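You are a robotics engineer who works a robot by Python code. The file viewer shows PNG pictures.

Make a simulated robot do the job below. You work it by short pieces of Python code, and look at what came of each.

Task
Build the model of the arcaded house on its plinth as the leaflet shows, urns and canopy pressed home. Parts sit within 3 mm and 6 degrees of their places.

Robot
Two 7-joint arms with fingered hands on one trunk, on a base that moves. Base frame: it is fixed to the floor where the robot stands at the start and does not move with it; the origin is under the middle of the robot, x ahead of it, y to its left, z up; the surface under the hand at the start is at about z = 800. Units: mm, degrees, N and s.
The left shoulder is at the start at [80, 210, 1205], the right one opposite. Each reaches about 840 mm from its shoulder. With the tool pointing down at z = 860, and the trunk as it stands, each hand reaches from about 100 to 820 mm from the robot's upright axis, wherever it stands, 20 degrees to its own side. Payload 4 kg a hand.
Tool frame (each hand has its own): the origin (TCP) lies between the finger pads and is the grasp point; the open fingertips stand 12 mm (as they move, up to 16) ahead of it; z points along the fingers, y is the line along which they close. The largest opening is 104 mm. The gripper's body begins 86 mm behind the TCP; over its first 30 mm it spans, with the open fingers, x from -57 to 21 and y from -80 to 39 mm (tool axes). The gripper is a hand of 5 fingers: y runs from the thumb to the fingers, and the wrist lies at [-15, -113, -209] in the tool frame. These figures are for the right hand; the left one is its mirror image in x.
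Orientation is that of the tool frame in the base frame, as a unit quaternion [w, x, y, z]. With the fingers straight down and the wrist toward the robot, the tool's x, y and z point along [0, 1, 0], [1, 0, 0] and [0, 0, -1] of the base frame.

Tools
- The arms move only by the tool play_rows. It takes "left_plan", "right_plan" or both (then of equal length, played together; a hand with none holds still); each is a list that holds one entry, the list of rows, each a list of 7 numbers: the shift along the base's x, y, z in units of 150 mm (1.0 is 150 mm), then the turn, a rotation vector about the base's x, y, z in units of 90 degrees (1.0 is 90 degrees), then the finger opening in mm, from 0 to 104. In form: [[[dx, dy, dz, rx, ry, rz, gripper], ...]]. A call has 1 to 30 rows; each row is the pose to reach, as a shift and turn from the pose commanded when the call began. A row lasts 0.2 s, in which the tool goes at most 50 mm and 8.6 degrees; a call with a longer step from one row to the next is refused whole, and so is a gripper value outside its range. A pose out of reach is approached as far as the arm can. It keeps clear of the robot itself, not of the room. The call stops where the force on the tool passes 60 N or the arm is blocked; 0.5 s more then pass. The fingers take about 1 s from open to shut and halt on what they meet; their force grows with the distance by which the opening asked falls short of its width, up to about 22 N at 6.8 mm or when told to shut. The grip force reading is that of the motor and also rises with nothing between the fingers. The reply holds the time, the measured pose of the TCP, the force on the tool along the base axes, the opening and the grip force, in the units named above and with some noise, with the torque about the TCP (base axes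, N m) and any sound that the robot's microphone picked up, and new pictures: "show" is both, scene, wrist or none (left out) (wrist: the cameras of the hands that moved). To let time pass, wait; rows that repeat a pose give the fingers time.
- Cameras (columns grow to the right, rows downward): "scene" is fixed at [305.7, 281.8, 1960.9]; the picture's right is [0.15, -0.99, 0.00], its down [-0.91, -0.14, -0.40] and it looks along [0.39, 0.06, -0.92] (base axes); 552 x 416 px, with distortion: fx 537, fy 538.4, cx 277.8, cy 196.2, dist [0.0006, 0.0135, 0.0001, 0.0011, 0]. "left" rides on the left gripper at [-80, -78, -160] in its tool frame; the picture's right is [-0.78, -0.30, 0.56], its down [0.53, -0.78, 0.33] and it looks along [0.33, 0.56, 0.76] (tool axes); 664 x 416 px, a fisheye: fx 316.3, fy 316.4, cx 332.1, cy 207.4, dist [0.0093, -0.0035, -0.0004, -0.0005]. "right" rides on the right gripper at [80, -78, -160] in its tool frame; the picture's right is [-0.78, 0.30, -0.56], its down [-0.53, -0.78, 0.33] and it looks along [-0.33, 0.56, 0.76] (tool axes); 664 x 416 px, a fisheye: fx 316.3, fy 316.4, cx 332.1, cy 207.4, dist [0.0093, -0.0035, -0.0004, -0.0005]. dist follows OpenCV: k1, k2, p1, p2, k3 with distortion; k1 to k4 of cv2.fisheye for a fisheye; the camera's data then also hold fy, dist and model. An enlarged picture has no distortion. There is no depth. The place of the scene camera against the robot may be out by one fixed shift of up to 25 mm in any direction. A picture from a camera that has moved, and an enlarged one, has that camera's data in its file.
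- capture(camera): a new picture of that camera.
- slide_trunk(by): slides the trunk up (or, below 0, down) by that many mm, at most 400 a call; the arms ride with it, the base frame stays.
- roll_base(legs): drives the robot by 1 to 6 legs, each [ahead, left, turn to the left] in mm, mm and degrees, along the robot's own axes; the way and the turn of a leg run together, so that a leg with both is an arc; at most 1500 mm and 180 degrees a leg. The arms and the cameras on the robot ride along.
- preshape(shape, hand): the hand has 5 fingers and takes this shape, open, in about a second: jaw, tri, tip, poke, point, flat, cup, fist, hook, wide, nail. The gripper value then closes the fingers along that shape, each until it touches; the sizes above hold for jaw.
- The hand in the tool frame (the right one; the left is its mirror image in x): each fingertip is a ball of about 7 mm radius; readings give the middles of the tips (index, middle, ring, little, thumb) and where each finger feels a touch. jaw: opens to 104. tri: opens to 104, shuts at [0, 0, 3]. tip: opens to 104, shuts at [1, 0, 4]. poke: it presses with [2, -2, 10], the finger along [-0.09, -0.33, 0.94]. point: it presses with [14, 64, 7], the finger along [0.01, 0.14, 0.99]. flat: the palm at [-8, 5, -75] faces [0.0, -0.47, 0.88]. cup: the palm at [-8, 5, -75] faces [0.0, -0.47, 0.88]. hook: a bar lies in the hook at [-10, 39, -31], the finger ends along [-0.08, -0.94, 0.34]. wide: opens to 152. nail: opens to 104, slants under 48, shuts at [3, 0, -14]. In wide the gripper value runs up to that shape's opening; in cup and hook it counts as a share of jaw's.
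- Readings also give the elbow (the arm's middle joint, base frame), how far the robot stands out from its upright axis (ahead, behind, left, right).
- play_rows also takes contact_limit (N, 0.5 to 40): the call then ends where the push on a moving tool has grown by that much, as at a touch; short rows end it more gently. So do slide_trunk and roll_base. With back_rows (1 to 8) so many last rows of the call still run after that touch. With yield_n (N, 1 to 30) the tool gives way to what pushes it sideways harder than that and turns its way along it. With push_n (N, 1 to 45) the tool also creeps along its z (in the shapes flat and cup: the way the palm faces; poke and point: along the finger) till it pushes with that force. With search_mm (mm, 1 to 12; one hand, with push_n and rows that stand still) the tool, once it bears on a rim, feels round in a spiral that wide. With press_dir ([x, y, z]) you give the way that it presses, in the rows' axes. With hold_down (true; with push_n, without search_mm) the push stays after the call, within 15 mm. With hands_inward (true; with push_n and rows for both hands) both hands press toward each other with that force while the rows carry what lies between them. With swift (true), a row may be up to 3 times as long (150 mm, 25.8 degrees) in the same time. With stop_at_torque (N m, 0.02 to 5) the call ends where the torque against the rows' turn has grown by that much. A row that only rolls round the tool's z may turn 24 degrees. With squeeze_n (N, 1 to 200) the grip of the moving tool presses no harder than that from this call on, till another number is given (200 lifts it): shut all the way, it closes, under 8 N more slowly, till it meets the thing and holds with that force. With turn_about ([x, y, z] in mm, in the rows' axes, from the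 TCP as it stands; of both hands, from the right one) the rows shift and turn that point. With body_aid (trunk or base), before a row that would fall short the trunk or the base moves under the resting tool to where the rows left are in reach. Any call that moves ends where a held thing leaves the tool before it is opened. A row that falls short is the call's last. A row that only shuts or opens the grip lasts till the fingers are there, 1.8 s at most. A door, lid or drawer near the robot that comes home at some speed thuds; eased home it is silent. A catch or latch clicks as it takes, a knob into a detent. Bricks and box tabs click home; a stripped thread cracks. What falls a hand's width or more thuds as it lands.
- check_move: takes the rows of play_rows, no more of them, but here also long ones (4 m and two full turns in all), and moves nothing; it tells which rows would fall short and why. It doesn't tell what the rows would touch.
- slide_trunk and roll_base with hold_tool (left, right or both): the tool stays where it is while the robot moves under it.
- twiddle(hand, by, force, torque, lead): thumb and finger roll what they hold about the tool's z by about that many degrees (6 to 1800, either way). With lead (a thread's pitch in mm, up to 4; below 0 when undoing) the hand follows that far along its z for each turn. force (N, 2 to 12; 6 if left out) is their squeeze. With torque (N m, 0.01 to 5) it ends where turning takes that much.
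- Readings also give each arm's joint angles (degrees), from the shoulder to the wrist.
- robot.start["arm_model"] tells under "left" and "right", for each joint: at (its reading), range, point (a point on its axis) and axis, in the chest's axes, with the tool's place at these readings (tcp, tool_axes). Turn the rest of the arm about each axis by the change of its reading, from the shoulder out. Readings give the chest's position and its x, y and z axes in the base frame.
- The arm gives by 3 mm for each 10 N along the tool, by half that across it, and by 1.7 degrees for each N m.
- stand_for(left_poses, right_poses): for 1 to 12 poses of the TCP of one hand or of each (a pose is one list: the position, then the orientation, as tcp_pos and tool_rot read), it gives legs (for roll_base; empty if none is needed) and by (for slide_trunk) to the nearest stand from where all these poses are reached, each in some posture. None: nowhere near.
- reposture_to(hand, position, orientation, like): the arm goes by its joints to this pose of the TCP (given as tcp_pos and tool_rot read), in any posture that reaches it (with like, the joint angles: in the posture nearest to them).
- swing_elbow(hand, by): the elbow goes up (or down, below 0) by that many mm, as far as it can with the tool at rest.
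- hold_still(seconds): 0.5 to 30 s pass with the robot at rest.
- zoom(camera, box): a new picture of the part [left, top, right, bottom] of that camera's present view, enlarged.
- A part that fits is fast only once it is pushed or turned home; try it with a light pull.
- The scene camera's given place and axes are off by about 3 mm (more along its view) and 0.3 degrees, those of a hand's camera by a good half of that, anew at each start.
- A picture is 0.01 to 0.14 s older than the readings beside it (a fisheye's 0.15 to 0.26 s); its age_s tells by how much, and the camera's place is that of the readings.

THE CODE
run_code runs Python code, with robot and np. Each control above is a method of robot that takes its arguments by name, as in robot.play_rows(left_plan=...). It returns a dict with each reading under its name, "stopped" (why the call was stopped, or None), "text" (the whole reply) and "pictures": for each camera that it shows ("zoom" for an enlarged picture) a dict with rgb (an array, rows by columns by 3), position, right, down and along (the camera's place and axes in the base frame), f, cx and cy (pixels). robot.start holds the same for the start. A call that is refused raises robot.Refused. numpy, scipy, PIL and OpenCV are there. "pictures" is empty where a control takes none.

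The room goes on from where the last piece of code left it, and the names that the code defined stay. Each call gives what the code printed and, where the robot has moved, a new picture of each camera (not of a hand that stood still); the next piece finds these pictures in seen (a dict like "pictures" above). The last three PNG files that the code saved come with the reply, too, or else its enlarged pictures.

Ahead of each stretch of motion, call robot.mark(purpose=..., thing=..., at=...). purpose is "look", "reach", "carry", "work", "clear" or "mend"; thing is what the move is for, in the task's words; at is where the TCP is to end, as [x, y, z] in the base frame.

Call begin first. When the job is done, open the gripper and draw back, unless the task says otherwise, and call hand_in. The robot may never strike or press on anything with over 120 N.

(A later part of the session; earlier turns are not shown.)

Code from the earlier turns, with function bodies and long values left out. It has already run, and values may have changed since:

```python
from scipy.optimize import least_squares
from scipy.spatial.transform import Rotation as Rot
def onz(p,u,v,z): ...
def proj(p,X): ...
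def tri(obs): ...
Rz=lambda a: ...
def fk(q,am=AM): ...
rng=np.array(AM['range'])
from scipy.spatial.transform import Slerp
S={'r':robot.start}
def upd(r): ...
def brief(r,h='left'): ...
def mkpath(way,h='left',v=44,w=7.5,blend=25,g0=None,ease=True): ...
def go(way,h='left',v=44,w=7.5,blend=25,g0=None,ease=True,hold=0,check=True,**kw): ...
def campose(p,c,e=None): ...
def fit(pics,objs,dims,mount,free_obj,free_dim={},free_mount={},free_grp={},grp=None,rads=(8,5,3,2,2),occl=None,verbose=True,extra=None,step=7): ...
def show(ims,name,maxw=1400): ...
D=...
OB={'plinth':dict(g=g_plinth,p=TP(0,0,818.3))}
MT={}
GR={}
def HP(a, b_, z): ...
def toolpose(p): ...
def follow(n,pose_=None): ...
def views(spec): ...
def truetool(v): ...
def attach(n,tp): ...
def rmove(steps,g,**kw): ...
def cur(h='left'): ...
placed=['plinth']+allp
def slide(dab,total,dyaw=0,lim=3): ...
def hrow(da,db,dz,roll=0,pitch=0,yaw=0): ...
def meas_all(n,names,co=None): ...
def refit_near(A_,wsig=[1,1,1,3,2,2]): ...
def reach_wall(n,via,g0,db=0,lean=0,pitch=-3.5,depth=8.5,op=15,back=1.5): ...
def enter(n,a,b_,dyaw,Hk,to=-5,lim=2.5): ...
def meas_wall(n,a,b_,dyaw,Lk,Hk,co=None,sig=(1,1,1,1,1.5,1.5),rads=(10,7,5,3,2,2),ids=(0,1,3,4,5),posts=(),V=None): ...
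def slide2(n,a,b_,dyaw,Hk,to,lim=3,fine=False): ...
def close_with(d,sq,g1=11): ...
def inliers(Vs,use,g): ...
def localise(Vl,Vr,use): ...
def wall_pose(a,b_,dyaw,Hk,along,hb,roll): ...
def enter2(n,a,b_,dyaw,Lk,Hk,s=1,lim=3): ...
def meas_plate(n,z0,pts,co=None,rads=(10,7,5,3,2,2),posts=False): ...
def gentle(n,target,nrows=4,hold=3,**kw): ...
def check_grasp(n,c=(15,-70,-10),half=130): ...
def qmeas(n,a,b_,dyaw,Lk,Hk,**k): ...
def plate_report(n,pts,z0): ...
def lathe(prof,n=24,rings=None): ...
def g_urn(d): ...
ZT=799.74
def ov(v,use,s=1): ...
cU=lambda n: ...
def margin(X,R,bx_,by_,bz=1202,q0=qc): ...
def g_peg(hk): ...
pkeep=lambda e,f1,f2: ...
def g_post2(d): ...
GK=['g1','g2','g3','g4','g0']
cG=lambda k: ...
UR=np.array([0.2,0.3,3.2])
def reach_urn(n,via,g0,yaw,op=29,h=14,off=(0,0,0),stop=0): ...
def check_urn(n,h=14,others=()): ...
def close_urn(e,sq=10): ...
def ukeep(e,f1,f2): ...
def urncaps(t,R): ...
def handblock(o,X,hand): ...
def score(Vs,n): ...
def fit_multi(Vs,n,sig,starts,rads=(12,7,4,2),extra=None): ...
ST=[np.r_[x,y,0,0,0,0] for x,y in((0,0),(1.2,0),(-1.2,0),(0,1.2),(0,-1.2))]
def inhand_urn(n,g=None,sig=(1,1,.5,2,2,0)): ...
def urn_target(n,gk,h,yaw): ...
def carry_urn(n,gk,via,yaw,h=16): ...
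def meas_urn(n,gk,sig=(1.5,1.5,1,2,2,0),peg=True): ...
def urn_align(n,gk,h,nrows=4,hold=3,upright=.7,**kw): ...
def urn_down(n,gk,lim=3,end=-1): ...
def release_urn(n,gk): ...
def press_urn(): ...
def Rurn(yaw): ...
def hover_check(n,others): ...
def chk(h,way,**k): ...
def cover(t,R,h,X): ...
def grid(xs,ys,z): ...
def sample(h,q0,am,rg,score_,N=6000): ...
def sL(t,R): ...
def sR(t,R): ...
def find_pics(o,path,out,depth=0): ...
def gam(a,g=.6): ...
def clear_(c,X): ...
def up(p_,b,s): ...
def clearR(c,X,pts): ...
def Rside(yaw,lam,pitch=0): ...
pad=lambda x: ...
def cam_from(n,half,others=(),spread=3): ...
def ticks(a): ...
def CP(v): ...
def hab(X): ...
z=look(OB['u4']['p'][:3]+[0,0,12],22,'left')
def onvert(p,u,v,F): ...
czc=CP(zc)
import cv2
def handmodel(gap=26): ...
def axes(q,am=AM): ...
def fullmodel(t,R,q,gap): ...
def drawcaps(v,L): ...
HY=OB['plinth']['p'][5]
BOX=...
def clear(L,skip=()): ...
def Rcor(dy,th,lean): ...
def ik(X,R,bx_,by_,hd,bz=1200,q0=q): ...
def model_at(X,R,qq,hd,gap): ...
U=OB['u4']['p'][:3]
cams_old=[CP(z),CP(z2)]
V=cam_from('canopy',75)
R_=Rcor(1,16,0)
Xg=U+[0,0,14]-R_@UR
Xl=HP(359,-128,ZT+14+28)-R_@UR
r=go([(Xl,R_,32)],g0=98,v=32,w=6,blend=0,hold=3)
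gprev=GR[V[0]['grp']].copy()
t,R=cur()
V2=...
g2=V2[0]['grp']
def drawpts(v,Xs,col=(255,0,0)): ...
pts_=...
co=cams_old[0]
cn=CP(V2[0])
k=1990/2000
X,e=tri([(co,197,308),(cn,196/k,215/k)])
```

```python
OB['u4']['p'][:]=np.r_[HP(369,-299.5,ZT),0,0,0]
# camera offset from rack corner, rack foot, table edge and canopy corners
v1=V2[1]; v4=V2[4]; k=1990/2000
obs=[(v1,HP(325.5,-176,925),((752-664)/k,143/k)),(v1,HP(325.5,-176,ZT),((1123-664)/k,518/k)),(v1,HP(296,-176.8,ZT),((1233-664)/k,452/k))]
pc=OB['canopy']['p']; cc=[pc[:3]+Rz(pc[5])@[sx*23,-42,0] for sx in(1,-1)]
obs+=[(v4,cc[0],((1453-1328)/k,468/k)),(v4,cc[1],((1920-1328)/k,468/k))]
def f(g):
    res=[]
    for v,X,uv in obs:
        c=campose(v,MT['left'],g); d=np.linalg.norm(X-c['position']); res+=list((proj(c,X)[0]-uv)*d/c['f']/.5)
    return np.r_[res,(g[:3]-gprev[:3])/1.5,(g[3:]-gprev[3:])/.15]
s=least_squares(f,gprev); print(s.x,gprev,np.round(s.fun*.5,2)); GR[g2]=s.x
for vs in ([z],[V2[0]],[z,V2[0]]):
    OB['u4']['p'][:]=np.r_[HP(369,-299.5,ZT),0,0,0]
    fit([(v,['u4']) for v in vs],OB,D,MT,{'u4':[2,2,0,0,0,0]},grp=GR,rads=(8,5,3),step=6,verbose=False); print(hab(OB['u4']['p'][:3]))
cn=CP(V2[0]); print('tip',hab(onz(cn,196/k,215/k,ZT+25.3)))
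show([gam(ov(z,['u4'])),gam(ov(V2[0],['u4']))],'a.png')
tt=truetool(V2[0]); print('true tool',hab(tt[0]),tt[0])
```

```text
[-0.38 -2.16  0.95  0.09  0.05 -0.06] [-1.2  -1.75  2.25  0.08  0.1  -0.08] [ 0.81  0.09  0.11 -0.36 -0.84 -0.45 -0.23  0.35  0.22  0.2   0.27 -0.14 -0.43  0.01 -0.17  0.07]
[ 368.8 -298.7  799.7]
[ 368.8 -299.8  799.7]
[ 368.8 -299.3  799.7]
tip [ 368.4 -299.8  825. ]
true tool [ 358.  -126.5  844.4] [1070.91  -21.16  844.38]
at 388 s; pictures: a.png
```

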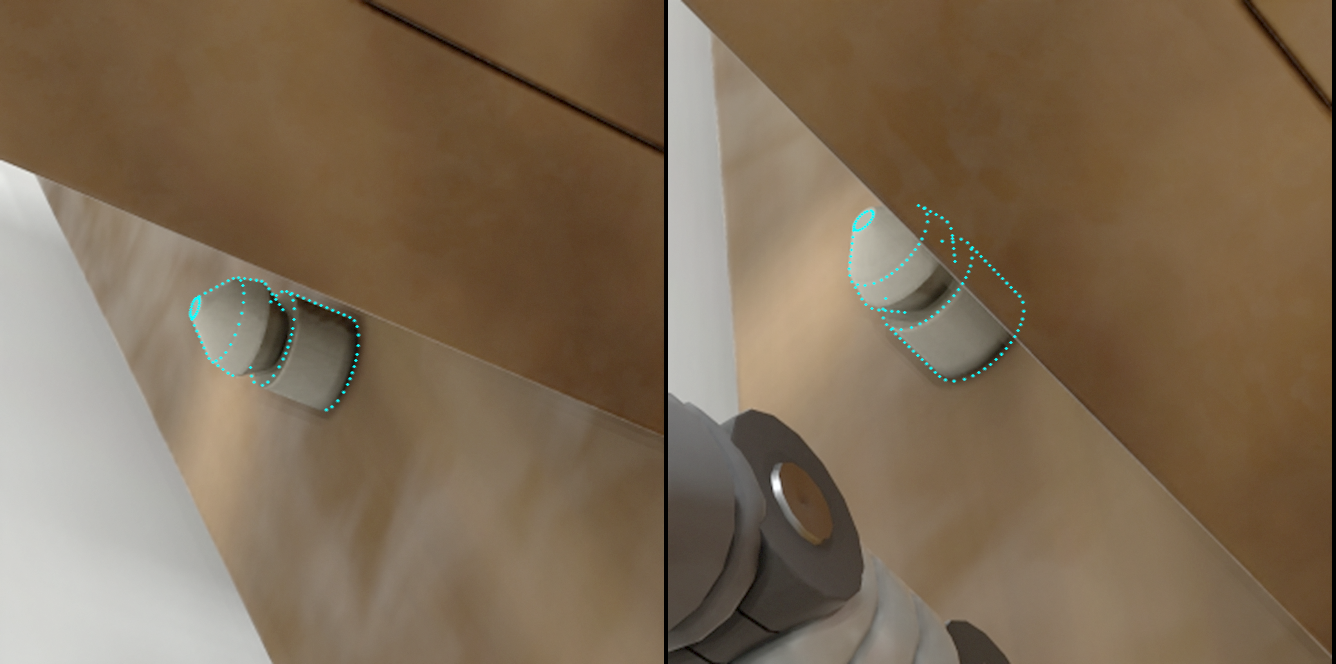

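```python
OB['u4']['p'][:]=np.r_[HP(368.8,-299.7,ZT),0,0,0]; U=OB['u4']['p'][:3].copy()
cr2=CP(V2[2])
for a_,b_ in [((618,421),(303,370)),((469,478),(167,425)),((293,536),(10,484))]:
    X,e=tri([(cr2,*a_),(czc,*b_)]); print('top-left',hab(X),e)
c_l=CP(V2[1])
for a_,b_ in [((812-664,57),(868-668,158)),((1020-664,28),(998-668,70))]:
    X,e=tri([(c_l,a_[0]/k,a_[1]/k),(cams_old[1],*b_)]); print('bottom-left',hab(X),e)
print('2nd step top',onvert(c_l,(965-664)/k,112/k,HP(296,-176.8,ZT)))
BOX['rack']=([296,-560,790],[325.5,-176,925]); BOX['rack2']=([100,-560,790],[296,-176.6,908]); BOX['wall']=([431,-2000,0],[900,2000,3000])
qn=np.array(S['r']['left_joint angles'])
for th in (19,21,23):
    best=[]
    for dy in (-2,0,2,4):
        for lean in (0,2,4,6):
            R_=Rcor(dy,th,lean); X=U+[0,0,14]-R_@UR
            qq,e=ik(X,R_,520,2,0,1202,qn); c=clear(model_at(X,R_,qq,0,32)); c[('wrist','wall')]+=6; km=min(c,key=c.get)
            best.append((round(float(c[km]),1),dy,lean,round(e,1),round(qq[3]),{k_:round(float(v)) for k_,v in sorted(c.items(),key=lambda x:x[1])[:6]}))
    for b_ in sorted(best,key=lambda x:-x[0])[:3]: print(th,b_)
```

```text
top-left [ 310.5 -189.9 1053.2] [0.09545065910938172, 0.0954506591095703]
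top-left [ 280.2 -189.7 1033.5] [0.005866998653710304, 0.005866998653761437]
top-left [ 243.9 -189.6 1013.7] [0.08365604246373971, 0.0836560424636393]
bottom-left [ 311.3 -188.6  925.9] [0.034680659389732776, 0.03468065938982271]
bottom-left [ 280.4 -188.8  905.9] [0.06450462553898045, 0.06450462553860771]
2nd step top (array([1012.83,  -77.03,  905.3 ]), np.float64(0.8451370994603538))
19 (7.1, -2, 4, np.float64(0.0), 18, {('cam', 'cards'): 7, ('hand', 'wall'): 10, ('cam', 'rack'): 11, ('flange', 'rack'): 14, ('fore', 'wall'): 14, ('flange', 'wall'): 15})
19 (6.6, -2, 2, np.float64(0.0), 12, {('fore', 'wall'): 7, ('hand', 'wall'): 7, ('cam', 'cards'): 8, ('cam', 'rack'): 10, ('flange', 'wall'): 11, ('wrist', 'wall'): 12})
19 (6.2, -2, 6, np.float64(0.0), 22, {('cam', 'cards'): 6, ('flange', 'rack'): 9, ('hand', 'rack'): 13, ('cam', 'rack'): 13, ('hand', 'wall'): 13, ('stalk', 'rack'): 15})
21 (9.8, -2, 4, np.float64(0.0), 18, {('hand', 'wall'): 10, ('cam', 'rack'): 11, ('cam', 'cards'): 12, ('flange', 'rack'): 14, ('fore', 'wall'): 14, ('flange', 'wall'): 15})
21 (8.7, -2, 6, np.float64(0.0), 22, {('flange', 'rack'): 9, ('cam', 'cards'): 11, ('hand', 'rack'): 13, ('hand', 'wall'): 13, ('cam', 'rack'): 13, ('cam', 'rack2'): 14})
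21 (8.3, 0, 4, np.float64(0.0), 22, {('cam', 'cards'): 8, ('flange', 'rack'): 10, ('hand', 'wall'): 10, ('cam', 'rack'): 12, ('hand', 'rack'): 15, ('cam', 'rack2'): 15})
23 (9.7, -2, 4, np.float64(0.0), 18, {('hand', 'wall'): 10, ('cam', 'rack'): 12, ('fore', 'wall'): 14, ('flange', 'rack'): 14, ('flange', 'wall'): 15, ('hand', 'rack'): 16})
23 (9.5, 0, 4, np.float64(0.0), 22, {('flange', 'rack'): 10, ('hand', 'wall'): 10, ('cam', 'cards'): 13, ('cam', 'rack'): 13, ('cam', 'rack2'): 14, ('hand', 'rack'): 15})
23 (8.5, -2, 6, np.float64(0.0), 22, {('flange', 'rack'): 8, ('hand', 'wall'): 13, ('hand', 'rack'): 13, ('cam', 'rack2'): 13, ('cam', 'rack'): 14, ('cam', 'cards'): 15})
at 388 s; pictures: none, as the robot has not moved
```

```python
R_=Rcor(-1,21,4.3); Xg=U+[0,0,14.2]-R_@UR
S['tp']=truetool(V2[0]); S['tpt']=S['r']['time']; t,R=cur()
way=[(HP(367,-195,ZT+39)-R_@UR,R_,29),(Xg+[0,0,20],R_,29)]
rows=mkpath(way,'left',12,4,20,32,True); qq=qn.copy(); print(len(rows))
for rw in rows[::2]+[rows[-1]]:
    Xi=t+np.array(rw[:3])*150; Ri=Rot.from_rotvec(np.array(rw[3:6])*90,degrees=True).as_matrix()@R
    qq,e=ik(Xi,Ri,520,2,0,1202,qq); c=clear(model_at(Xi,Ri,qq,0,rw[6]))
    print(hab(Xi),round(qq[3]),{k_:round(float(v)) for k_,v in sorted(c.items(),key=lambda x:x[1])[:4]})
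last=list(np.r_[(Xg-t)/150,rows[-1][3:]])
print(robot.check_move(left_plan=[rows+[last]])['text'])
robot.mark(purpose='reach',thing='fourth urn behind the card rack',at=list(Xg))
r=go(way,g0=32,v=12,w=4,blend=20,hold=3,contact_limit=4); print(r['left_fingertips'])
```

```text
17
[ 358.6 -131.   844.2] 56 {('wrist', 'wall'): 11, ('hand', 'wall'): 15, ('hand', 'rack'): 15, ('fore', 'wall'): 19}
[ 361.2 -151.4  843.3] 54 {('wrist', 'wall'): 12, ('hand', 'rack'): 13, ('hand', 'wall'): 14, ('fore', 'wall'): 19}
[ 364.1 -174.   842.4] 51 {('wrist', 'wall'): 12, ('hand', 'rack'): 13, ('hand', 'wall'): 13, ('fore', 'wall'): 20}
[ 366.4 -196.7  841.4] 48 {('hand', 'wall'): 12, ('wrist', 'wall'): 13, ('hand', 'rack'): 13, ('flange', 'wall'): 20}
[ 367.  -219.6  840.4] 44 {('hand', 'wall'): 12, ('wrist', 'wall'): 13, ('hand', 'rack'): 14, ('flange', 'wall'): 19}
[ 367.4 -242.5  839.4] 40 {('hand', 'wall'): 11, ('wrist', 'wall'): 13, ('hand', 'rack'): 14, ('flange', 'wall'): 19}
[ 367.8 -265.4  838.3] 35 {('hand', 'wall'): 11, ('wrist', 'wall'): 13, ('flange', 'rack'): 14, ('hand', 'rack'): 14}
[ 368.2 -287.5  837.3] 29 {('hand', 'wall'): 11, ('wrist', 'wall'): 13, ('flange', 'rack'): 14, ('hand', 'rack'): 15}
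[ 368.4 -298.3  836.8] 26 {('cam', 'cards'): 10, ('hand', 'wall'): 11, ('wrist', 'wall'): 14, ('flange', 'rack'): 14}
[ 368.4 -298.3  836.8] 26 {('cam', 'cards'): 10, ('hand', 'wall'): 11, ('wrist', 'wall'): 14, ('flange', 'rack'): 14}
every row is in reach
left fingertips at the last pose, as now bent (base frame): [[1090.0, -213.0, 821.0], [1108.0, -211.0, 823.0], [1116.0, -161.0, 868.0], [1126.0, -157.0, 874.0], [1096.0, -168.0, 806.0]]
t 396.0 stop None | rpy [  4.31 -21.06 -85.55] | tcp_pos=[1097.2, -190.4, 838.8] contact_force=[0.0, -0.2, -0.1] moment=[-0.02, -0.05, 0.01] finger_gap=30.5 finger_force=0.0 joint angles=[-11.0, 62.3, -66.3, 28.5, 114.9, -43.9, -81.1]
[[-9.0, 21.4, 4.5], [8.7, 21.5, 3.8], [24.7, -7.5, -54.9], [36.4, -7.9, -61.8], [-0.7, -22.1, 3.1]]
at 396 s; pictures: scene, left
```

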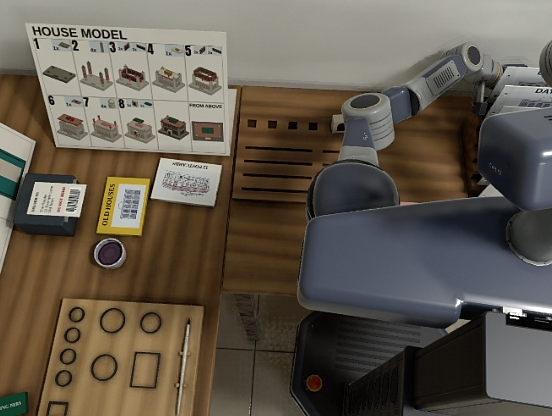

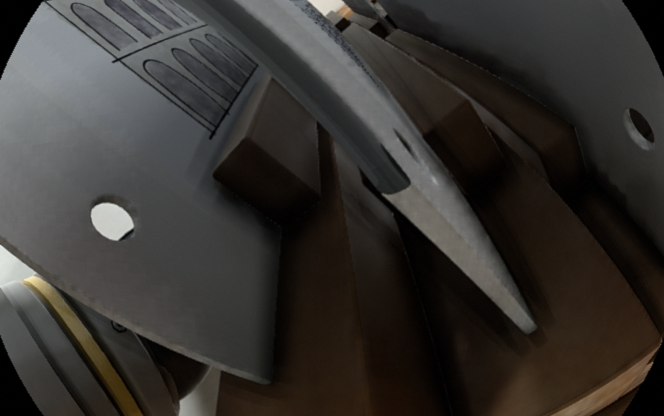

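```python
cA=np.array(HP(311.3,-188.6,925.9)); cB=np.array(HP(280.4,-188.8,905.9))
V3,tp=views([('left',cA,60),('left',cB,60),('right',HP(280,-160,970),50),('scene',HP(300,-160,970),40)])
g3=V3[0]['grp']; GR[g3]=GR[g2].copy()
P3=[cA,cB]+[HP(a_,-176.6,905.3) for a_ in (265,275,285,296)]+[HP(a_,-176,925) for a_ in (296,306,316,325.5)]
tt=truetool(V3[0]); print('true tool',hab(tt[0]),'cam',hab(CP(V3[0])['position']),'pinch - urn',Rz(-HY)@(tt[0]+tt[1]@UR-U))
show([ticks(drawpts(V3[0],P3)),ticks(drawpts(V3[1],P3))],'a.png'); show([V3[2]['rgb'],V3[3]['rgb']],'b.png')
```

```text
true tool [ 368.3 -300.7  837. ] cam [ 276.5 -171.6  951.3] pinch - urn [-0.1  -2.45 34.43]
at 396 s; pictures: a.png, b.png
```

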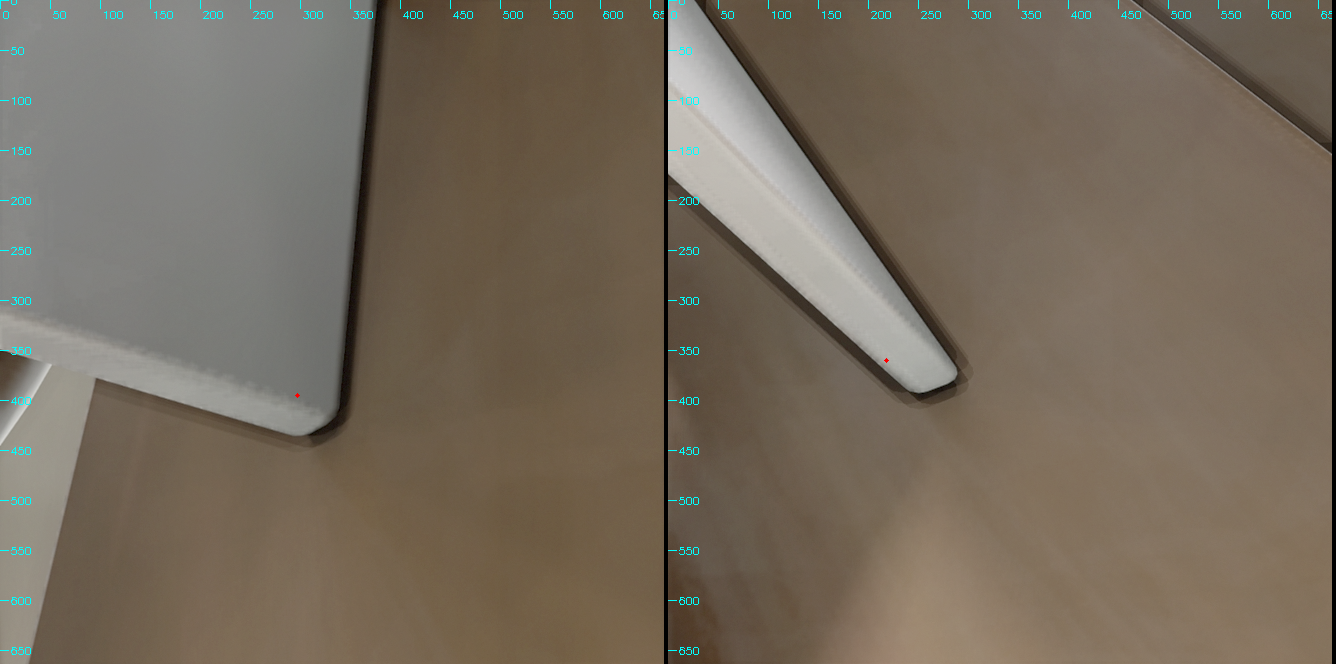

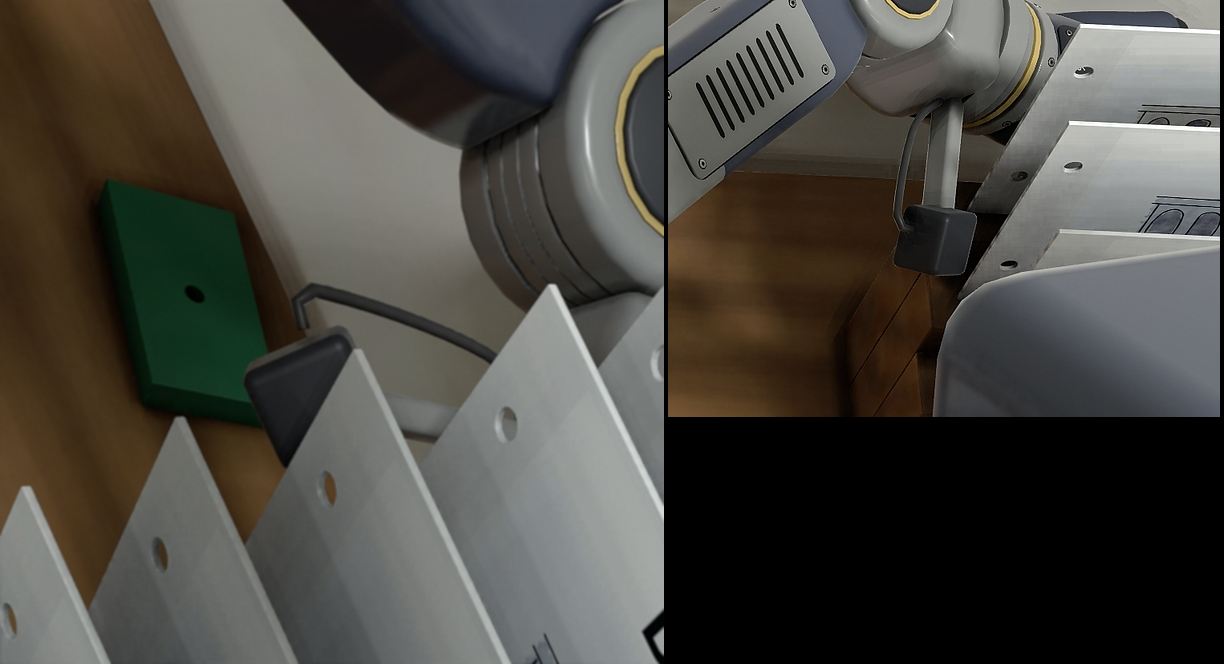

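```python
obs=[(V3[0],np.array(HP(311.3,-188.6,925.4)),(315,428)),(V3[1],np.array(HP(280.4,-188.8,905.5)),(268,385))]
gp=GR[g2].copy()
def f(g):
    res=[]
    for v,X,uv in obs:
        c=campose(v,MT['left'],g); d=np.linalg.norm(X-c['position']); res+=list((proj(c,X)[0]-uv)*d/c['f']/.6)
    return np.r_[res,(g[:3]-gp[:3])/1.2,(g[3:]-gp[3:])/.15]
s=least_squares(f,gp); print(s.x,gp,np.round(s.fun*.6,2)); GR[g3]=s.x
tt=truetool(V3[0]); print('pinch - urn',Rz(-HY)@(tt[0]+tt[1]@UR-U))
T_=np.array(S['r']['left_fingertips']); print([np.round(Rz(-HY)@(tt[0]+tt[1]@x-U),1) for x in T_[[0,1,4]]])
rd=np.array(S['r']['left_tcp_pos']); print('reading',rd,'true',tt[0])
```

```text
[-1.01 -2.27  2.34  0.09  0.03 -0.06] [-0.38 -2.16  0.95  0.09  0.05 -0.06] [ 0.19  0.11 -0.29 -0.12 -0.31 -0.05  0.7   0.03 -0.07 -0.02]
pinch - urn [ 0.85 -3.68 34.29]
[array([ -8.5, -23.9,  40.1]), array([  9.1, -23.6,  42. ]), array([ 0.3, 17.2, 26.2])]
reading [1097.2 -190.4  838.8] true [1097.88 -194.88  836.88]
at 396 s; pictures: none, as the robot has not moved
```

```python
S['tp']=tt; S['tpt']=S['r']['time']
d=Rz(HY)@np.array([-0.5,3.0,0])
robot.mark(purpose='reach',thing='fourth urn',at=list(Xg))
steps=[list(d*f+[0,0,-dz]) for f,dz in [(.5,1),(1,3),(1,6.5),(1,10.5),(1,14),(1,16),(1,16.7),(1,16.7),(1,16.7)]]
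r=rmove(steps,29,contact_limit=2.5); print(r['left_fingertips'],r['text'].split('\n')[0])
print([l for l in r['text'].split('\n') if 'touch' in l or 'sound' in l])
if r['stopped'] is None:
    r=upd(robot.play_rows(left_plan=[[[0,0,-1.5/150,0,0,0,22],[0,0,-3/150,0,0,0,0],[0,0,-3.2/150,0,0,0,0],[0,0,-3.2/150,0,0,0,0]]],squeeze_n=8)); brief(r); print(r['text'])
```

```text
t 398.3 stop None | rpy [  4.31 -21.06 -85.55] | tcp_pos=[1095.8, -186.9, 821.7] contact_force=[0.6, 0.3, 1.3] moment=[0.05, -0.02, -0.01] finger_gap=28.2 finger_force=0.1 joint angles=[-11.8, 60.9, -64.6, 26.1, 115.5, -44.1, -84.6]
   >> left_touch: [-, -, -, -, [-3.0, -26.7, 12.0]]
[[-9.0, 21.4, 4.5], [8.7, 21.5, 3.8], [24.7, -7.5, -54.9], [36.4, -7.9, -61.8], [-0.7, -22.1, 3.1]] time: 398.3
['left_touch: [-, -, -, -, [-3.0, -26.7, 12.0]]']
t 399.6 stop None | rpy [  4.31 -21.06 -85.55] | tcp_pos=[1095.5, -186.1, 815.8] contact_force=[0.1, -0.4, 0.7] moment=[-0.02, 0.0, 0.02] finger_gap=18.1 finger_force=7.8 joint angles=[-12.6, 60.8, -63.9, 24.7, 115.9, -44.3, -85.8]
   >> left_touch: [[-4.9, 9.3, 3.5], [5.8, 10.0, 3.0], -, -, [-1.1, -4.7, 5.4]]
time: 399.6
left_tcp_pos: [1095.5, -186.1, 815.8]
left_tool_rot: [0.181, 0.981, 0.045, 0.044]
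left_contact_force: [0.1, -0.4, 0.7]
left_moment: [-0.02, 0.0, 0.02]
left_finger_gap: 18.1
left_finger_force: 7.8
left_shape: tri
left_fingertips: [[-8.1, 14.0, 2.7], [8.9, 15.0, 3.4], [24.3, -7.4, -63.1], [36.2, -6.5, -68.6], [-1.3, -10.2, 1.5]]
left_touch: [[-4.9, 9.3, 3.5], [5.8, 10.0, 3.0], -, -, [-1.1, -4.7, 5.4]]
left_joint angles: [-12.6, 60.8, -63.9, 24.7, 115.9, -44.3, -85.8]
left_elbow: [853.0, 178.4, 1044.9]
right_tcp_pos: [896.4, -296.9, 1074.4]
right_tool_rot: [-0.002, 0.393, 0.919, -0.001]
right_contact_force: [-0.6, -0.7, -0.1]
right_moment: [0.01, 0.0, -0.01]
right_finger_gap: 103.7
right_finger_force: 0.1
right_shape: jaw
right_fingertips: [[6.3, 57.6, 2.6], [-10.2, 59.1, 4.2], [-27.6, 58.8, 0.0], [-42.3, 56.6, -18.7], [0.1, -59.8, 3.0]]
right_joint angles: [-20.3, 111.5, 84.5, 112.2, -85.0, -112.7, -131.1]
right_elbow: [851.9, -87.7, 1310.0]
left joints allow a turn about the tool's z of: [10.0, -20.0]
trunk travel left (down, up): [-577.0, 263.0]
robot x, y, heading: [520.4, 3.9, -0.4]
stands out: [634.0, 270.0, 286.0, 442.0]
chest position: [521.1, 4.8, 1201.2]
chest axes: [[1.0, 0.0003, -0.003], [-0.0003, 1.0, 0.0006], [0.003, -0.0006, 1.0]]
at 400 s; pictures: scene, left
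```

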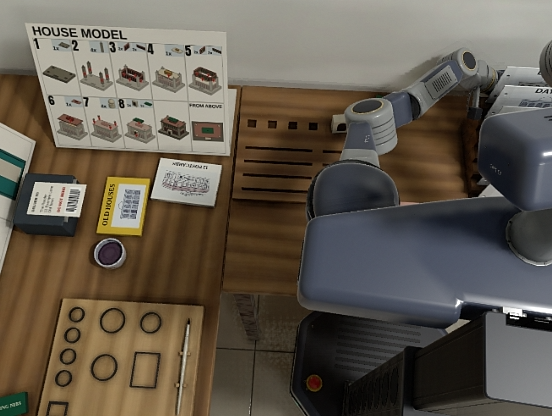

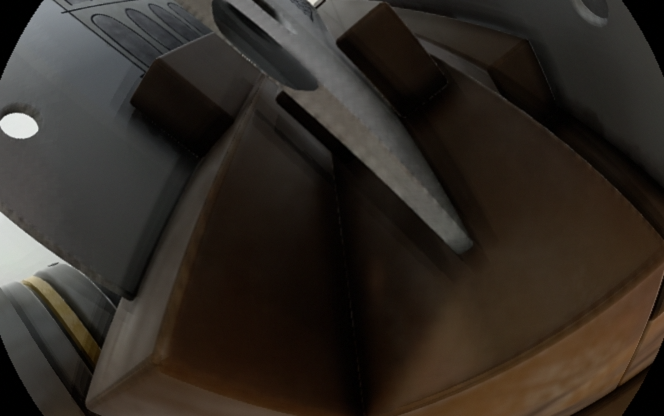

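```python
t,R=cur(); print(hab(t))
robot.mark(purpose='carry',thing='fourth urn out from behind the rack',at=list(t+Rz(HY)@[-8,185,22]))
way=[(t+[0,0,9],R,0),(t+Rz(HY)@[0,40,13],R,0),(t+Rz(HY)@[-2,125,18],R,0),(t+Rz(HY)@[-8,185,22],R,0)]
r=go(way,g0=0,v=15,w=4,blend=8,hold=2); print(r['left_fingertips'])
```

```text
[ 369.5 -294.1  818.1]
t 403.3 stop None | rpy [  4.31 -21.06 -85.55] | tcp_pos=[1072.0, -1.5, 838.9] contact_force=[-0.1, 0.1, -1.1] moment=[0.03, 0.01, 0.01] finger_gap=13.1 finger_force=8.0 joint angles=[26.9, 54.2, -75.6, 59.0, 108.2, -53.8, -79.5]
   >> left_touch: [[-3.9, 9.3, 4.1], [5.4, 9.7, 3.6], -, -, [-0.8, -4.6, 2.6]]
[[-9.3, 12.1, 3.2], [9.3, 14.2, 3.2], [25.2, -5.0, -65.1], [37.2, -5.1, -71.8], [-1.3, -8.9, 2.3]]
at 403 s; pictures: scene, left
```

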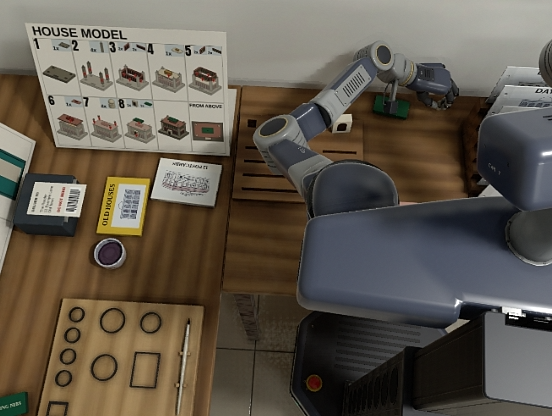

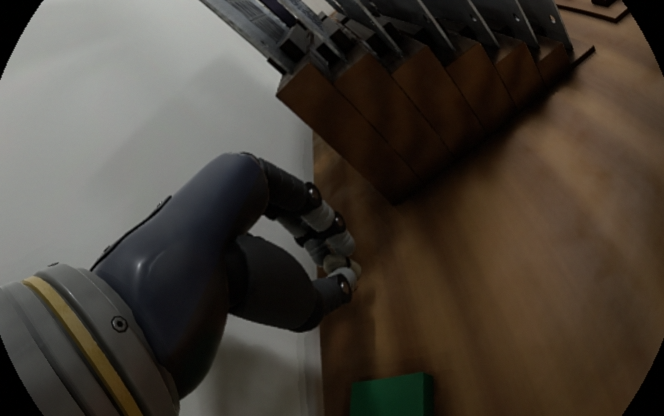

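```python
t,R=toolpose(robot.capture(camera='left')['pictures']['left'])
V4,tp=views([('left',t+R@UR,38),('scene',t+R@UR,14),('right',t+R@UR,20)])
g4_=V4[0]['grp']; GR[g4_]=GR[g2].copy(); tt=truetool(V4[0]); V4[0]['hand']=urncaps(*tt)
print(ST)
res=[]
for tl in (0,8,16,24):
    Ru=Rot.from_rotvec(-tt[1][:,0]*tl,degrees=True).as_matrix()
    OB['u4']['p'][:3]=tt[0]+tt[1]@[0,2,3]-Ru@[0,0,14]; OB['u4']['p'][3:]=Rot.from_matrix(Ru).as_euler('xyz',degrees=True)
    sc=fit_multi([V4[0]],'u4',(1,1,1,4,4,0),ST); attach('u4',tt); a,B=OB['u4']['inhand']
    print(tl,sc,'neck',a+B@[0,0,14],'axis in tool',B[:,2],OB['u4']['p'][3:5]); res.append((sc,OB['u4']['p'].copy()))
OB['u4']['p'][:]=max(res,key=lambda x:x[0])[1]; attach('u4',tt)
show([gam(V4[0]['rgb']),gam(ov(V4[0],['u4'])),gam(V4[1]['rgb'])],'a.png',1900)
```

```text
[array([0, 0, 0, 0, 0, 0]), array([1.2, 0. , 0. , 0. , 0. , 0. ]), array([-1.2,  0. ,  0. ,  0. ,  0. ,  0. ]), array([0. , 1.2, 0. , 0. , 0. , 0. ]), array([ 0. , -1.2,  0. ,  0. ,  0. ,  0. ])]
0 (np.float64(27.703686340481283), 111) neck [0.21 0.86 3.54] axis in tool [ 0.08  0.36 -0.93] [0.2  0.72]
8 (np.float64(43.83508299024334), 131) neck [0.08 1.58 3.83] axis in tool [ 0.08  0.27 -0.96] [-5.18  0.09]
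16 (np.float64(26.26643535207843), 113) neck [1.26 2.06 3.05] axis in tool [ 0.06  0.13 -0.99] [-13.72  -1.82]
24 (np.float64(29.659914437770524), 111) neck [-1.38  1.43  2.97] axis in tool [ 0.09 -0.04 -1.  ] [-23.48  -1.44]
at 403 s; pictures: a.png
```

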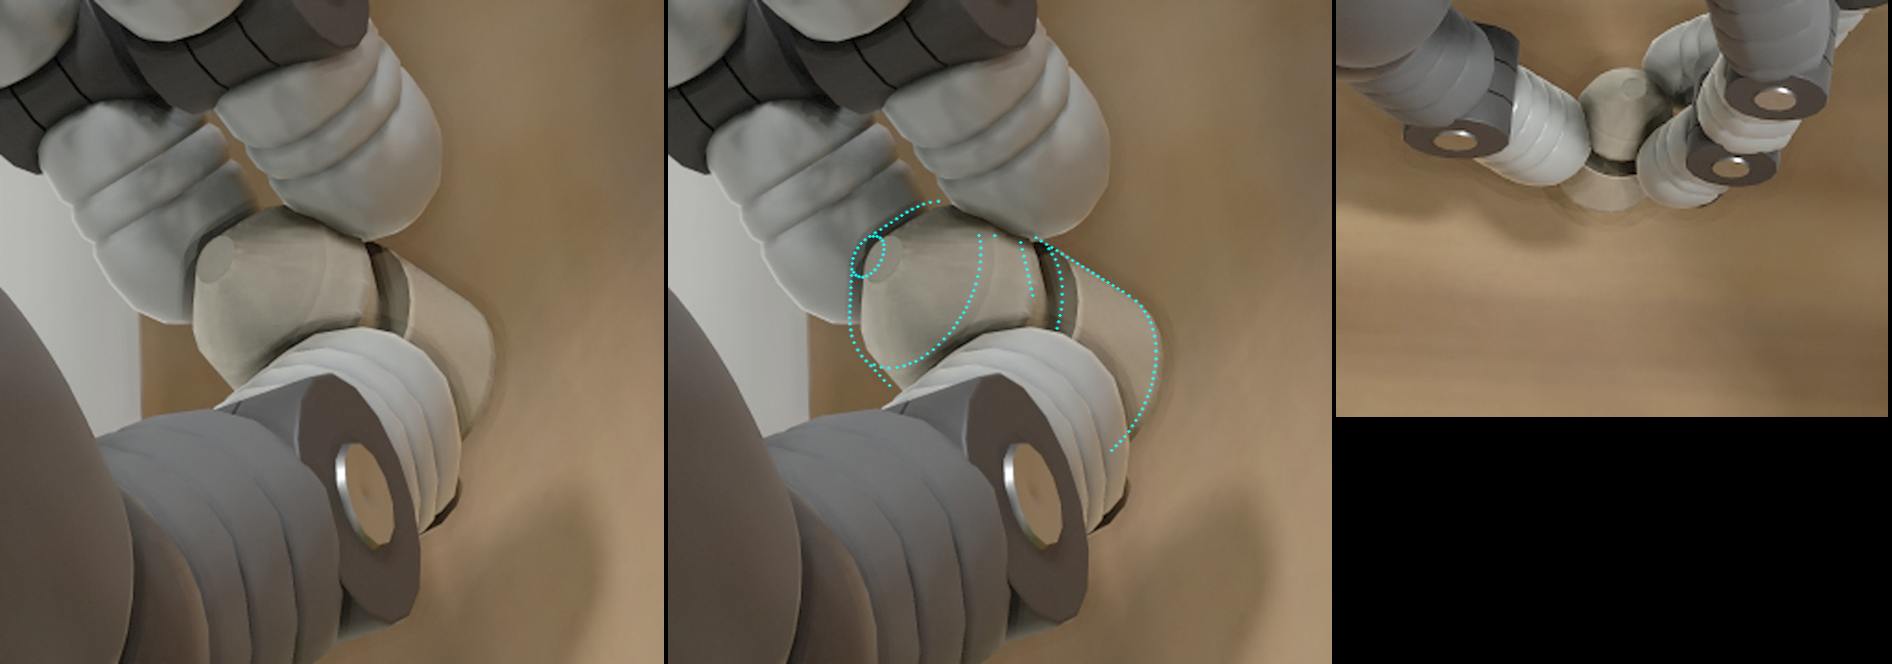

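```python
V4[1]['grp']='scene_u4'; V4[1]['hand']=V4[0]['hand']
res=[]
for tl in (-3,2,6,10):
  for dz in (0,1,2):
    GR['scene_u4']=np.zeros(6)
    Ru=Rot.from_rotvec(-tt[1][:,0]*tl,degrees=True).as_matrix()
    OB['u4']['p'][:3]=tt[0]+tt[1]@[0.3,2,3.5+dz]-Ru@[0,0,14]; OB['u4']['p'][3:]=Rot.from_matrix(Ru).as_euler('xyz',degrees=True)
    fit([(V4[0],['u4'])],OB,D,MT,{'u4':[1,1,1,4,4,0]},grp=GR,rads=(16,10,6,4,3),step=6,verbose=False)
    sc=inliers([V4[0]],['u4'],GR[g4_]); attach('u4',tt); a,B=OB['u4']['inhand']
    print(tl,dz,round(float(sc),1),'neck',a+B@[0,0,14],OB['u4']['p'][3:5]); res.append((sc,OB['u4']['p'].copy()))
OB['u4']['p'][:]=max(res,key=lambda x:x[0])[1]; attach('u4',tt)
fit([(V4[1],['u4'])],OB,D,MT,{},free_grp={'scene_u4':[2,2,2,.01,.01,.01]},grp=GR,rads=(20,12,6,3),step=6,verbose=False); print(GR['scene_u4'])
show([gam(ov(V4[0],['u4'])),cv2.resize(gam(ov(V4[1],['u4'])),None,fx=1.6,fy=1.6)],'a.png',1900)
```

```text
-3 0 17.0 neck [0.56 2.29 4.94] [2.04 4.12]
-3 1 17.0 neck [0.76 2.5  5.86] [0.54 3.58]
-3 2 27.0 neck [-0.16  1.41  4.94] [-4.3  -1.67]
2 0 23.0 neck [0.56 2.04 4.93] [-1.8   2.67]
2 1 22.0 neck [-0.53  1.44  3.92] [-5.63 -2.95]
2 2 29.0 neck [-0.15  1.45  4.98] [-4.64 -1.75]
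6 0 32.0 neck [-0.19  1.3   3.44] [-4.25  0.75]
6 1 29.0 neck [-0.1   1.5   5.05] [-4.71 -1.68]
6 2 28.0 neck [-0.14  1.45  4.96] [-5.25 -1.68]
10 0 31.0 neck [-0.38  1.07  3.02] [-4.96  0.19]
10 1 18.0 neck [-0.15  1.39  4.95] [-6.07 -1.8 ]
10 2 16.0 neck [-0.07  1.47  5.11] [-6.04 -1.75]
[-1.2   0.11  0.57 -0.   -0.   -0.  ]
at 403 s; pictures: a.png
```

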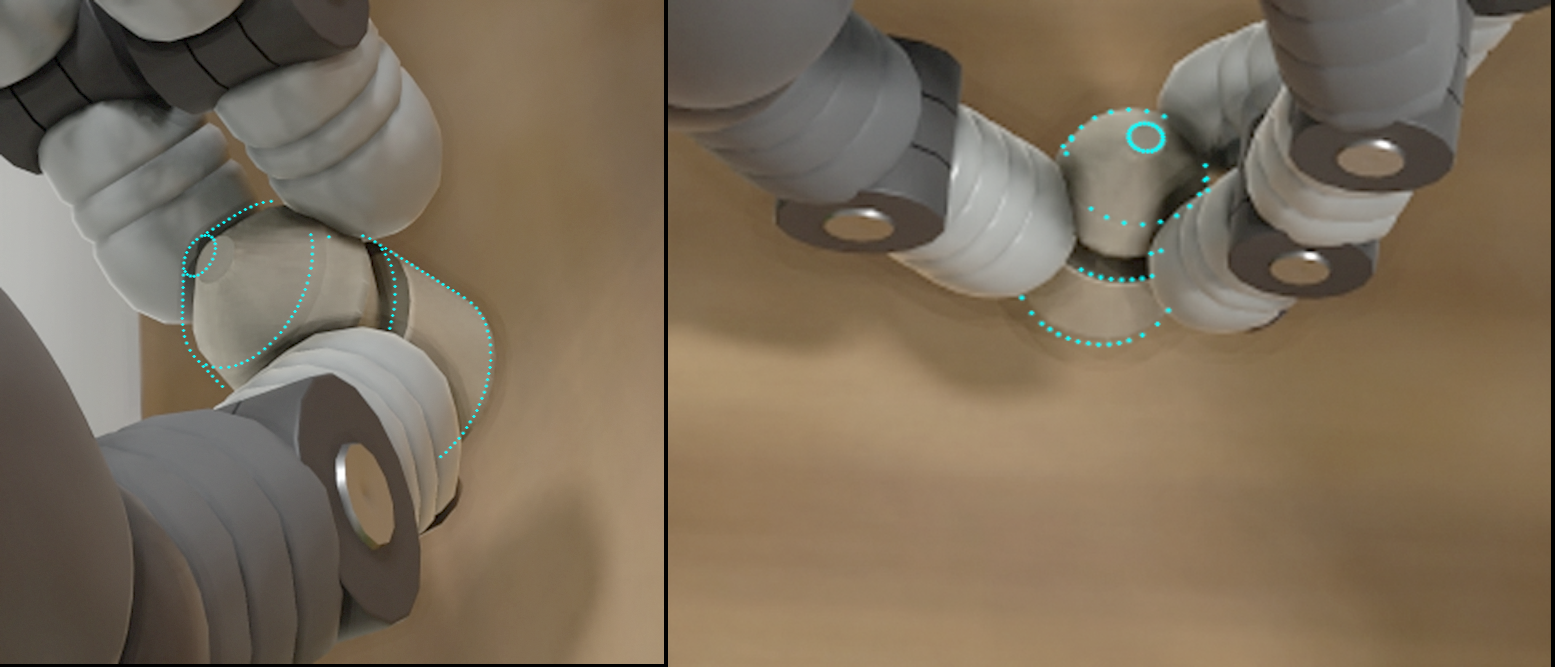

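```python
OB['u4']['p'][:]=res[5][1]; attach('u4',tt); a,B=OB['u4']['inhand']; print(a+B@[0,0,14],B[:,2],GK,OB['g4']['p'],placed)
qn=np.array(S['r']['left_joint angles'])
for bx_ in (235,260,300):
  for yw in (-85,-70,-55,-40,-25,-10):
    td,Rd=urn_target('u4','g4',15,yw); qq,e=ik(td,Rd,bx_,34,0,1202,qn); x,Rr,pts=fk(qq)
    print(bx_,yw,np.round(qq),round(e,1),'margin',np.round(np.minimum(qq-rng[:,0],rng[:,1]-qq).min()),'elbow',np.round(pts[3]+[bx_,40,1202]))
```

```text
[-0.15  1.45  4.98] [ 0.04  0.28 -0.96] ['g4', 'g0'] [650.46 153.26 928.14   0.     0.     0.  ] ['plinth', 'p1', 'p2', 'p3', 'p4', 'W1', 'W3', 'w2', 'w4', 'floor', 'W2', 'W4', 'w1', 'w3', 'roof', 'u3', 'u2', 'u1']
235 -85 [ 65.  63. -84. 102. 106. -67. -58.] 0.0 margin 42.0 elbow [ 406.  499. 1066.]
235 -70 [ 72.  61. -87. 112.  93. -58. -40.] 0.0 margin 35.0 elbow [ 375.  503. 1055.]
235 -55 [ 75.  44. -83. 121.  67. -66. -22.] 0.0 margin 26.0 elbow [346. 452. 984.]
235 -40 [ 62.  13. -62. 129.  38. -84. -23.] 0.0 margin 18.0 elbow [325. 309. 908.]
235 -25 [ 49.   3. -56. 134.  15. -83. -12.] 0.0 margin 13.0 elbow [305. 265. 902.]
235 -10 [ 41.   2. -61. 135.  -9. -83.   7.] 0.0 margin 12.0 elbow [301. 262. 902.]
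260 -85 [ 70.  63. -87. 108. 106. -65. -57.] 0.0 margin 37.0 elbow [ 411.  506. 1066.]
260 -70 [ 77.  61. -90. 117.  92. -57. -39.] 0.0 margin 30.0 elbow [ 379.  508. 1056.]
260 -55 [ 82.  44. -88. 126.  67. -65. -21.] 0.0 margin 21.0 elbow [348. 458. 987.]
260 -40 [ 86.  27. -91. 133.  43. -74. -11.] 0.0 margin 14.0 elbow [328. 388. 936.]
260 -25 [  86.   24. -103.  138.   18.  -76.    8.] 0.0 margin 9.0 elbow [326. 374. 930.]
260 -10 [  74.   21. -105.  139.   -6.  -86.   28.] 0.0 margin 8.0 elbow [350. 363. 925.]
300 -85 [ 77.  64. -92. 116. 106. -63. -55.] 0.0 margin 30.0 elbow [ 418.  516. 1073.]
300 -70 [ 85.  63. -96. 125.  92. -54. -38.] 0.0 margin 22.0 elbow [ 383.  517. 1067.]
300 -55 [  89.   64. -103.  134.   70.  -45.  -12.] 0.0 margin 13.0 elbow [ 365.  522. 1078.]
300 -40 [  89.   59. -109.  141.   41.  -52.   16.] 0.0 margin 6.0 elbow [ 361.  508. 1053.]
300 -25 [  88.   44. -116.  145.   14.  -69.   31.] 0.0 margin 2.0 elbow [367. 465. 994.]
300 -10 [  78.   32. -121.  145.  -10.  -89.   43.] 0.0 margin 2.0 elbow [396. 415. 953.]
at 403 s; pictures: none, as the robot has not moved
```

```python
YW=-70
td,Rd=urn_target('u4','g4',15,YW)
t,R=cur(); pre=td+[280,-30,42]; print(td,pre)
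robot.mark(purpose='carry',thing='fourth urn onto its peg',at=list(td-[0,0,15]))
sl=Slerp([0,1],Rot.from_matrix([R,Rd]))
r=go([(t+[-25,12,70],sl(.2).as_matrix(),0),(pre+[35,-30,-10],sl(.8).as_matrix(),0),(pre,Rd,0)],g0=0,v=38,blend=30)
if r['stopped'] is None:
    r=upd(robot.roll_base(legs=[[-280,29,0.3]])); brief(r); print(r['robot x, y, heading'])
```

```text
[649.45 155.87 961.51] [ 929.45  125.87 1003.51]
t 405.9 stop None | rpy [  2.82 -16.57 -70.86] | tcp_pos=[932.1, 125.2, 1002.4] contact_force=[0.2, -0.1, 0.4] moment=[-0.04, 0.01, -0.01] finger_gap=13.1 finger_force=7.9 joint angles=[71.1, 68.6, -83.1, 114.5, 99.6, -57.5, -36.3]
   >> left_touch: [[-4.6, 8.7, 3.9], [5.6, 9.4, 2.6], -, -, [-0.9, -4.1, 3.1]]
t 408.3 stop None | rpy [  3.13 -16.42 -70.31] | tcp_pos=[646.1, 155.1, 1003.8] contact_force=[-0.8, -0.1, 1.2] moment=[0.01, -0.02, 0.01] finger_gap=13.1 finger_force=8.5 joint angles=[71.3, 68.6, -83.3, 115.0, 98.9, -57.1, -35.5]
   >> left_touch: [[-3.9, 9.0, 3.7], [6.0, 9.3, 2.3], -, -, [-1.4, -4.4, 3.2]]
[231.3, 36.1, 0.2]
at 408 s; pictures: scene, right, left
```

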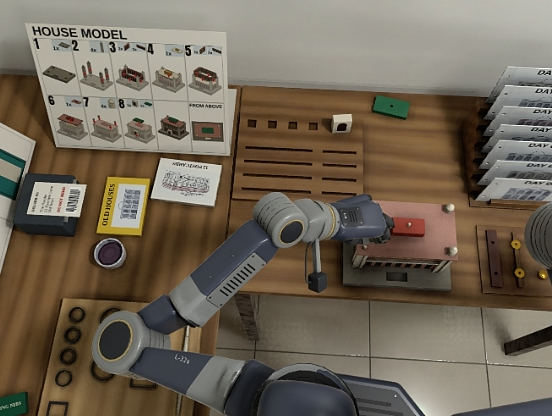

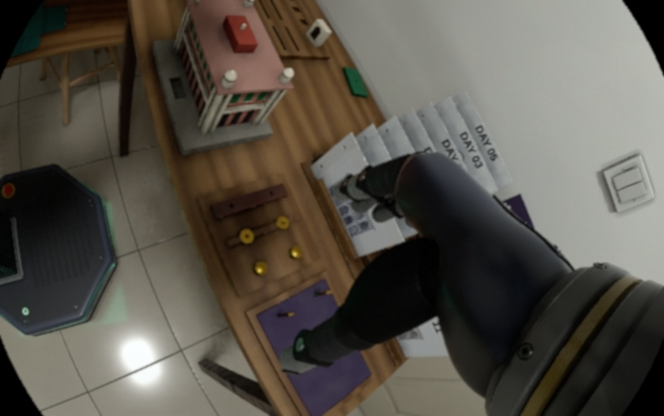

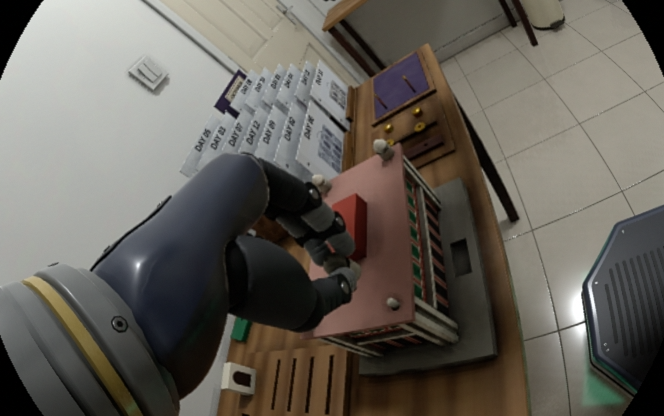

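```python
td,Rd=urn_target('u4','g4',17,YW)
robot.mark(purpose='carry',thing='fourth urn onto its peg',at=list(td-[0,0,17]))
r=go([(td,Rd,0)],g0=0,v=16,blend=0,hold=3)
follow('u4'); m=(OB['u4']['p'][:3]+[0,0,13]+OB['g4']['p'][:3]+[0,0,5])/2
Pr=robot.capture(camera='right')['pictures']['right']; print(proj(Pr,m),proj(Pr,OB['g4']['p'][:3]))
V=meas_urn('u4','g4'); show([gam(V[4]['rgb']),gam(ov(V[4],['u4','g4','roof']))],'b.png')
```

```text
t 410.2 stop None | rpy [  2.25 -16.51 -70.07] | tcp_pos=[649.7, 155.9, 963.6] contact_force=[0.2, -0.6, 0.1] moment=[0.06, 0.01, 0.0] finger_gap=13.1 finger_force=8.4 joint angles=[72.3, 63.5, -88.6, 112.7, 95.3, -55.5, -39.9]
   >> left_touch: [[-4.3, 8.5, 3.5], [6.3, 9.7, 3.8], -, -, [-0.2, -4.3, 3.5]]
[[201.15  -4.53]] [[197.44   4.14]]
score (np.float64(51.25747964666614), 118) urn base - peg foot [ 1.47 -3.46 17.73] tilt [-0.9  -0.16] | peg [-44.7   84.97 108.4 ] | neck in tool [0.38 2.15 5.76] grp [ 0.09 -2.59  0.76  0.14 -0.02 -0.06] [-0.34  1.03  0.7  -0.04 -0.04  0.19]
at 410 s; pictures: scene, left, a.png, b.png
```

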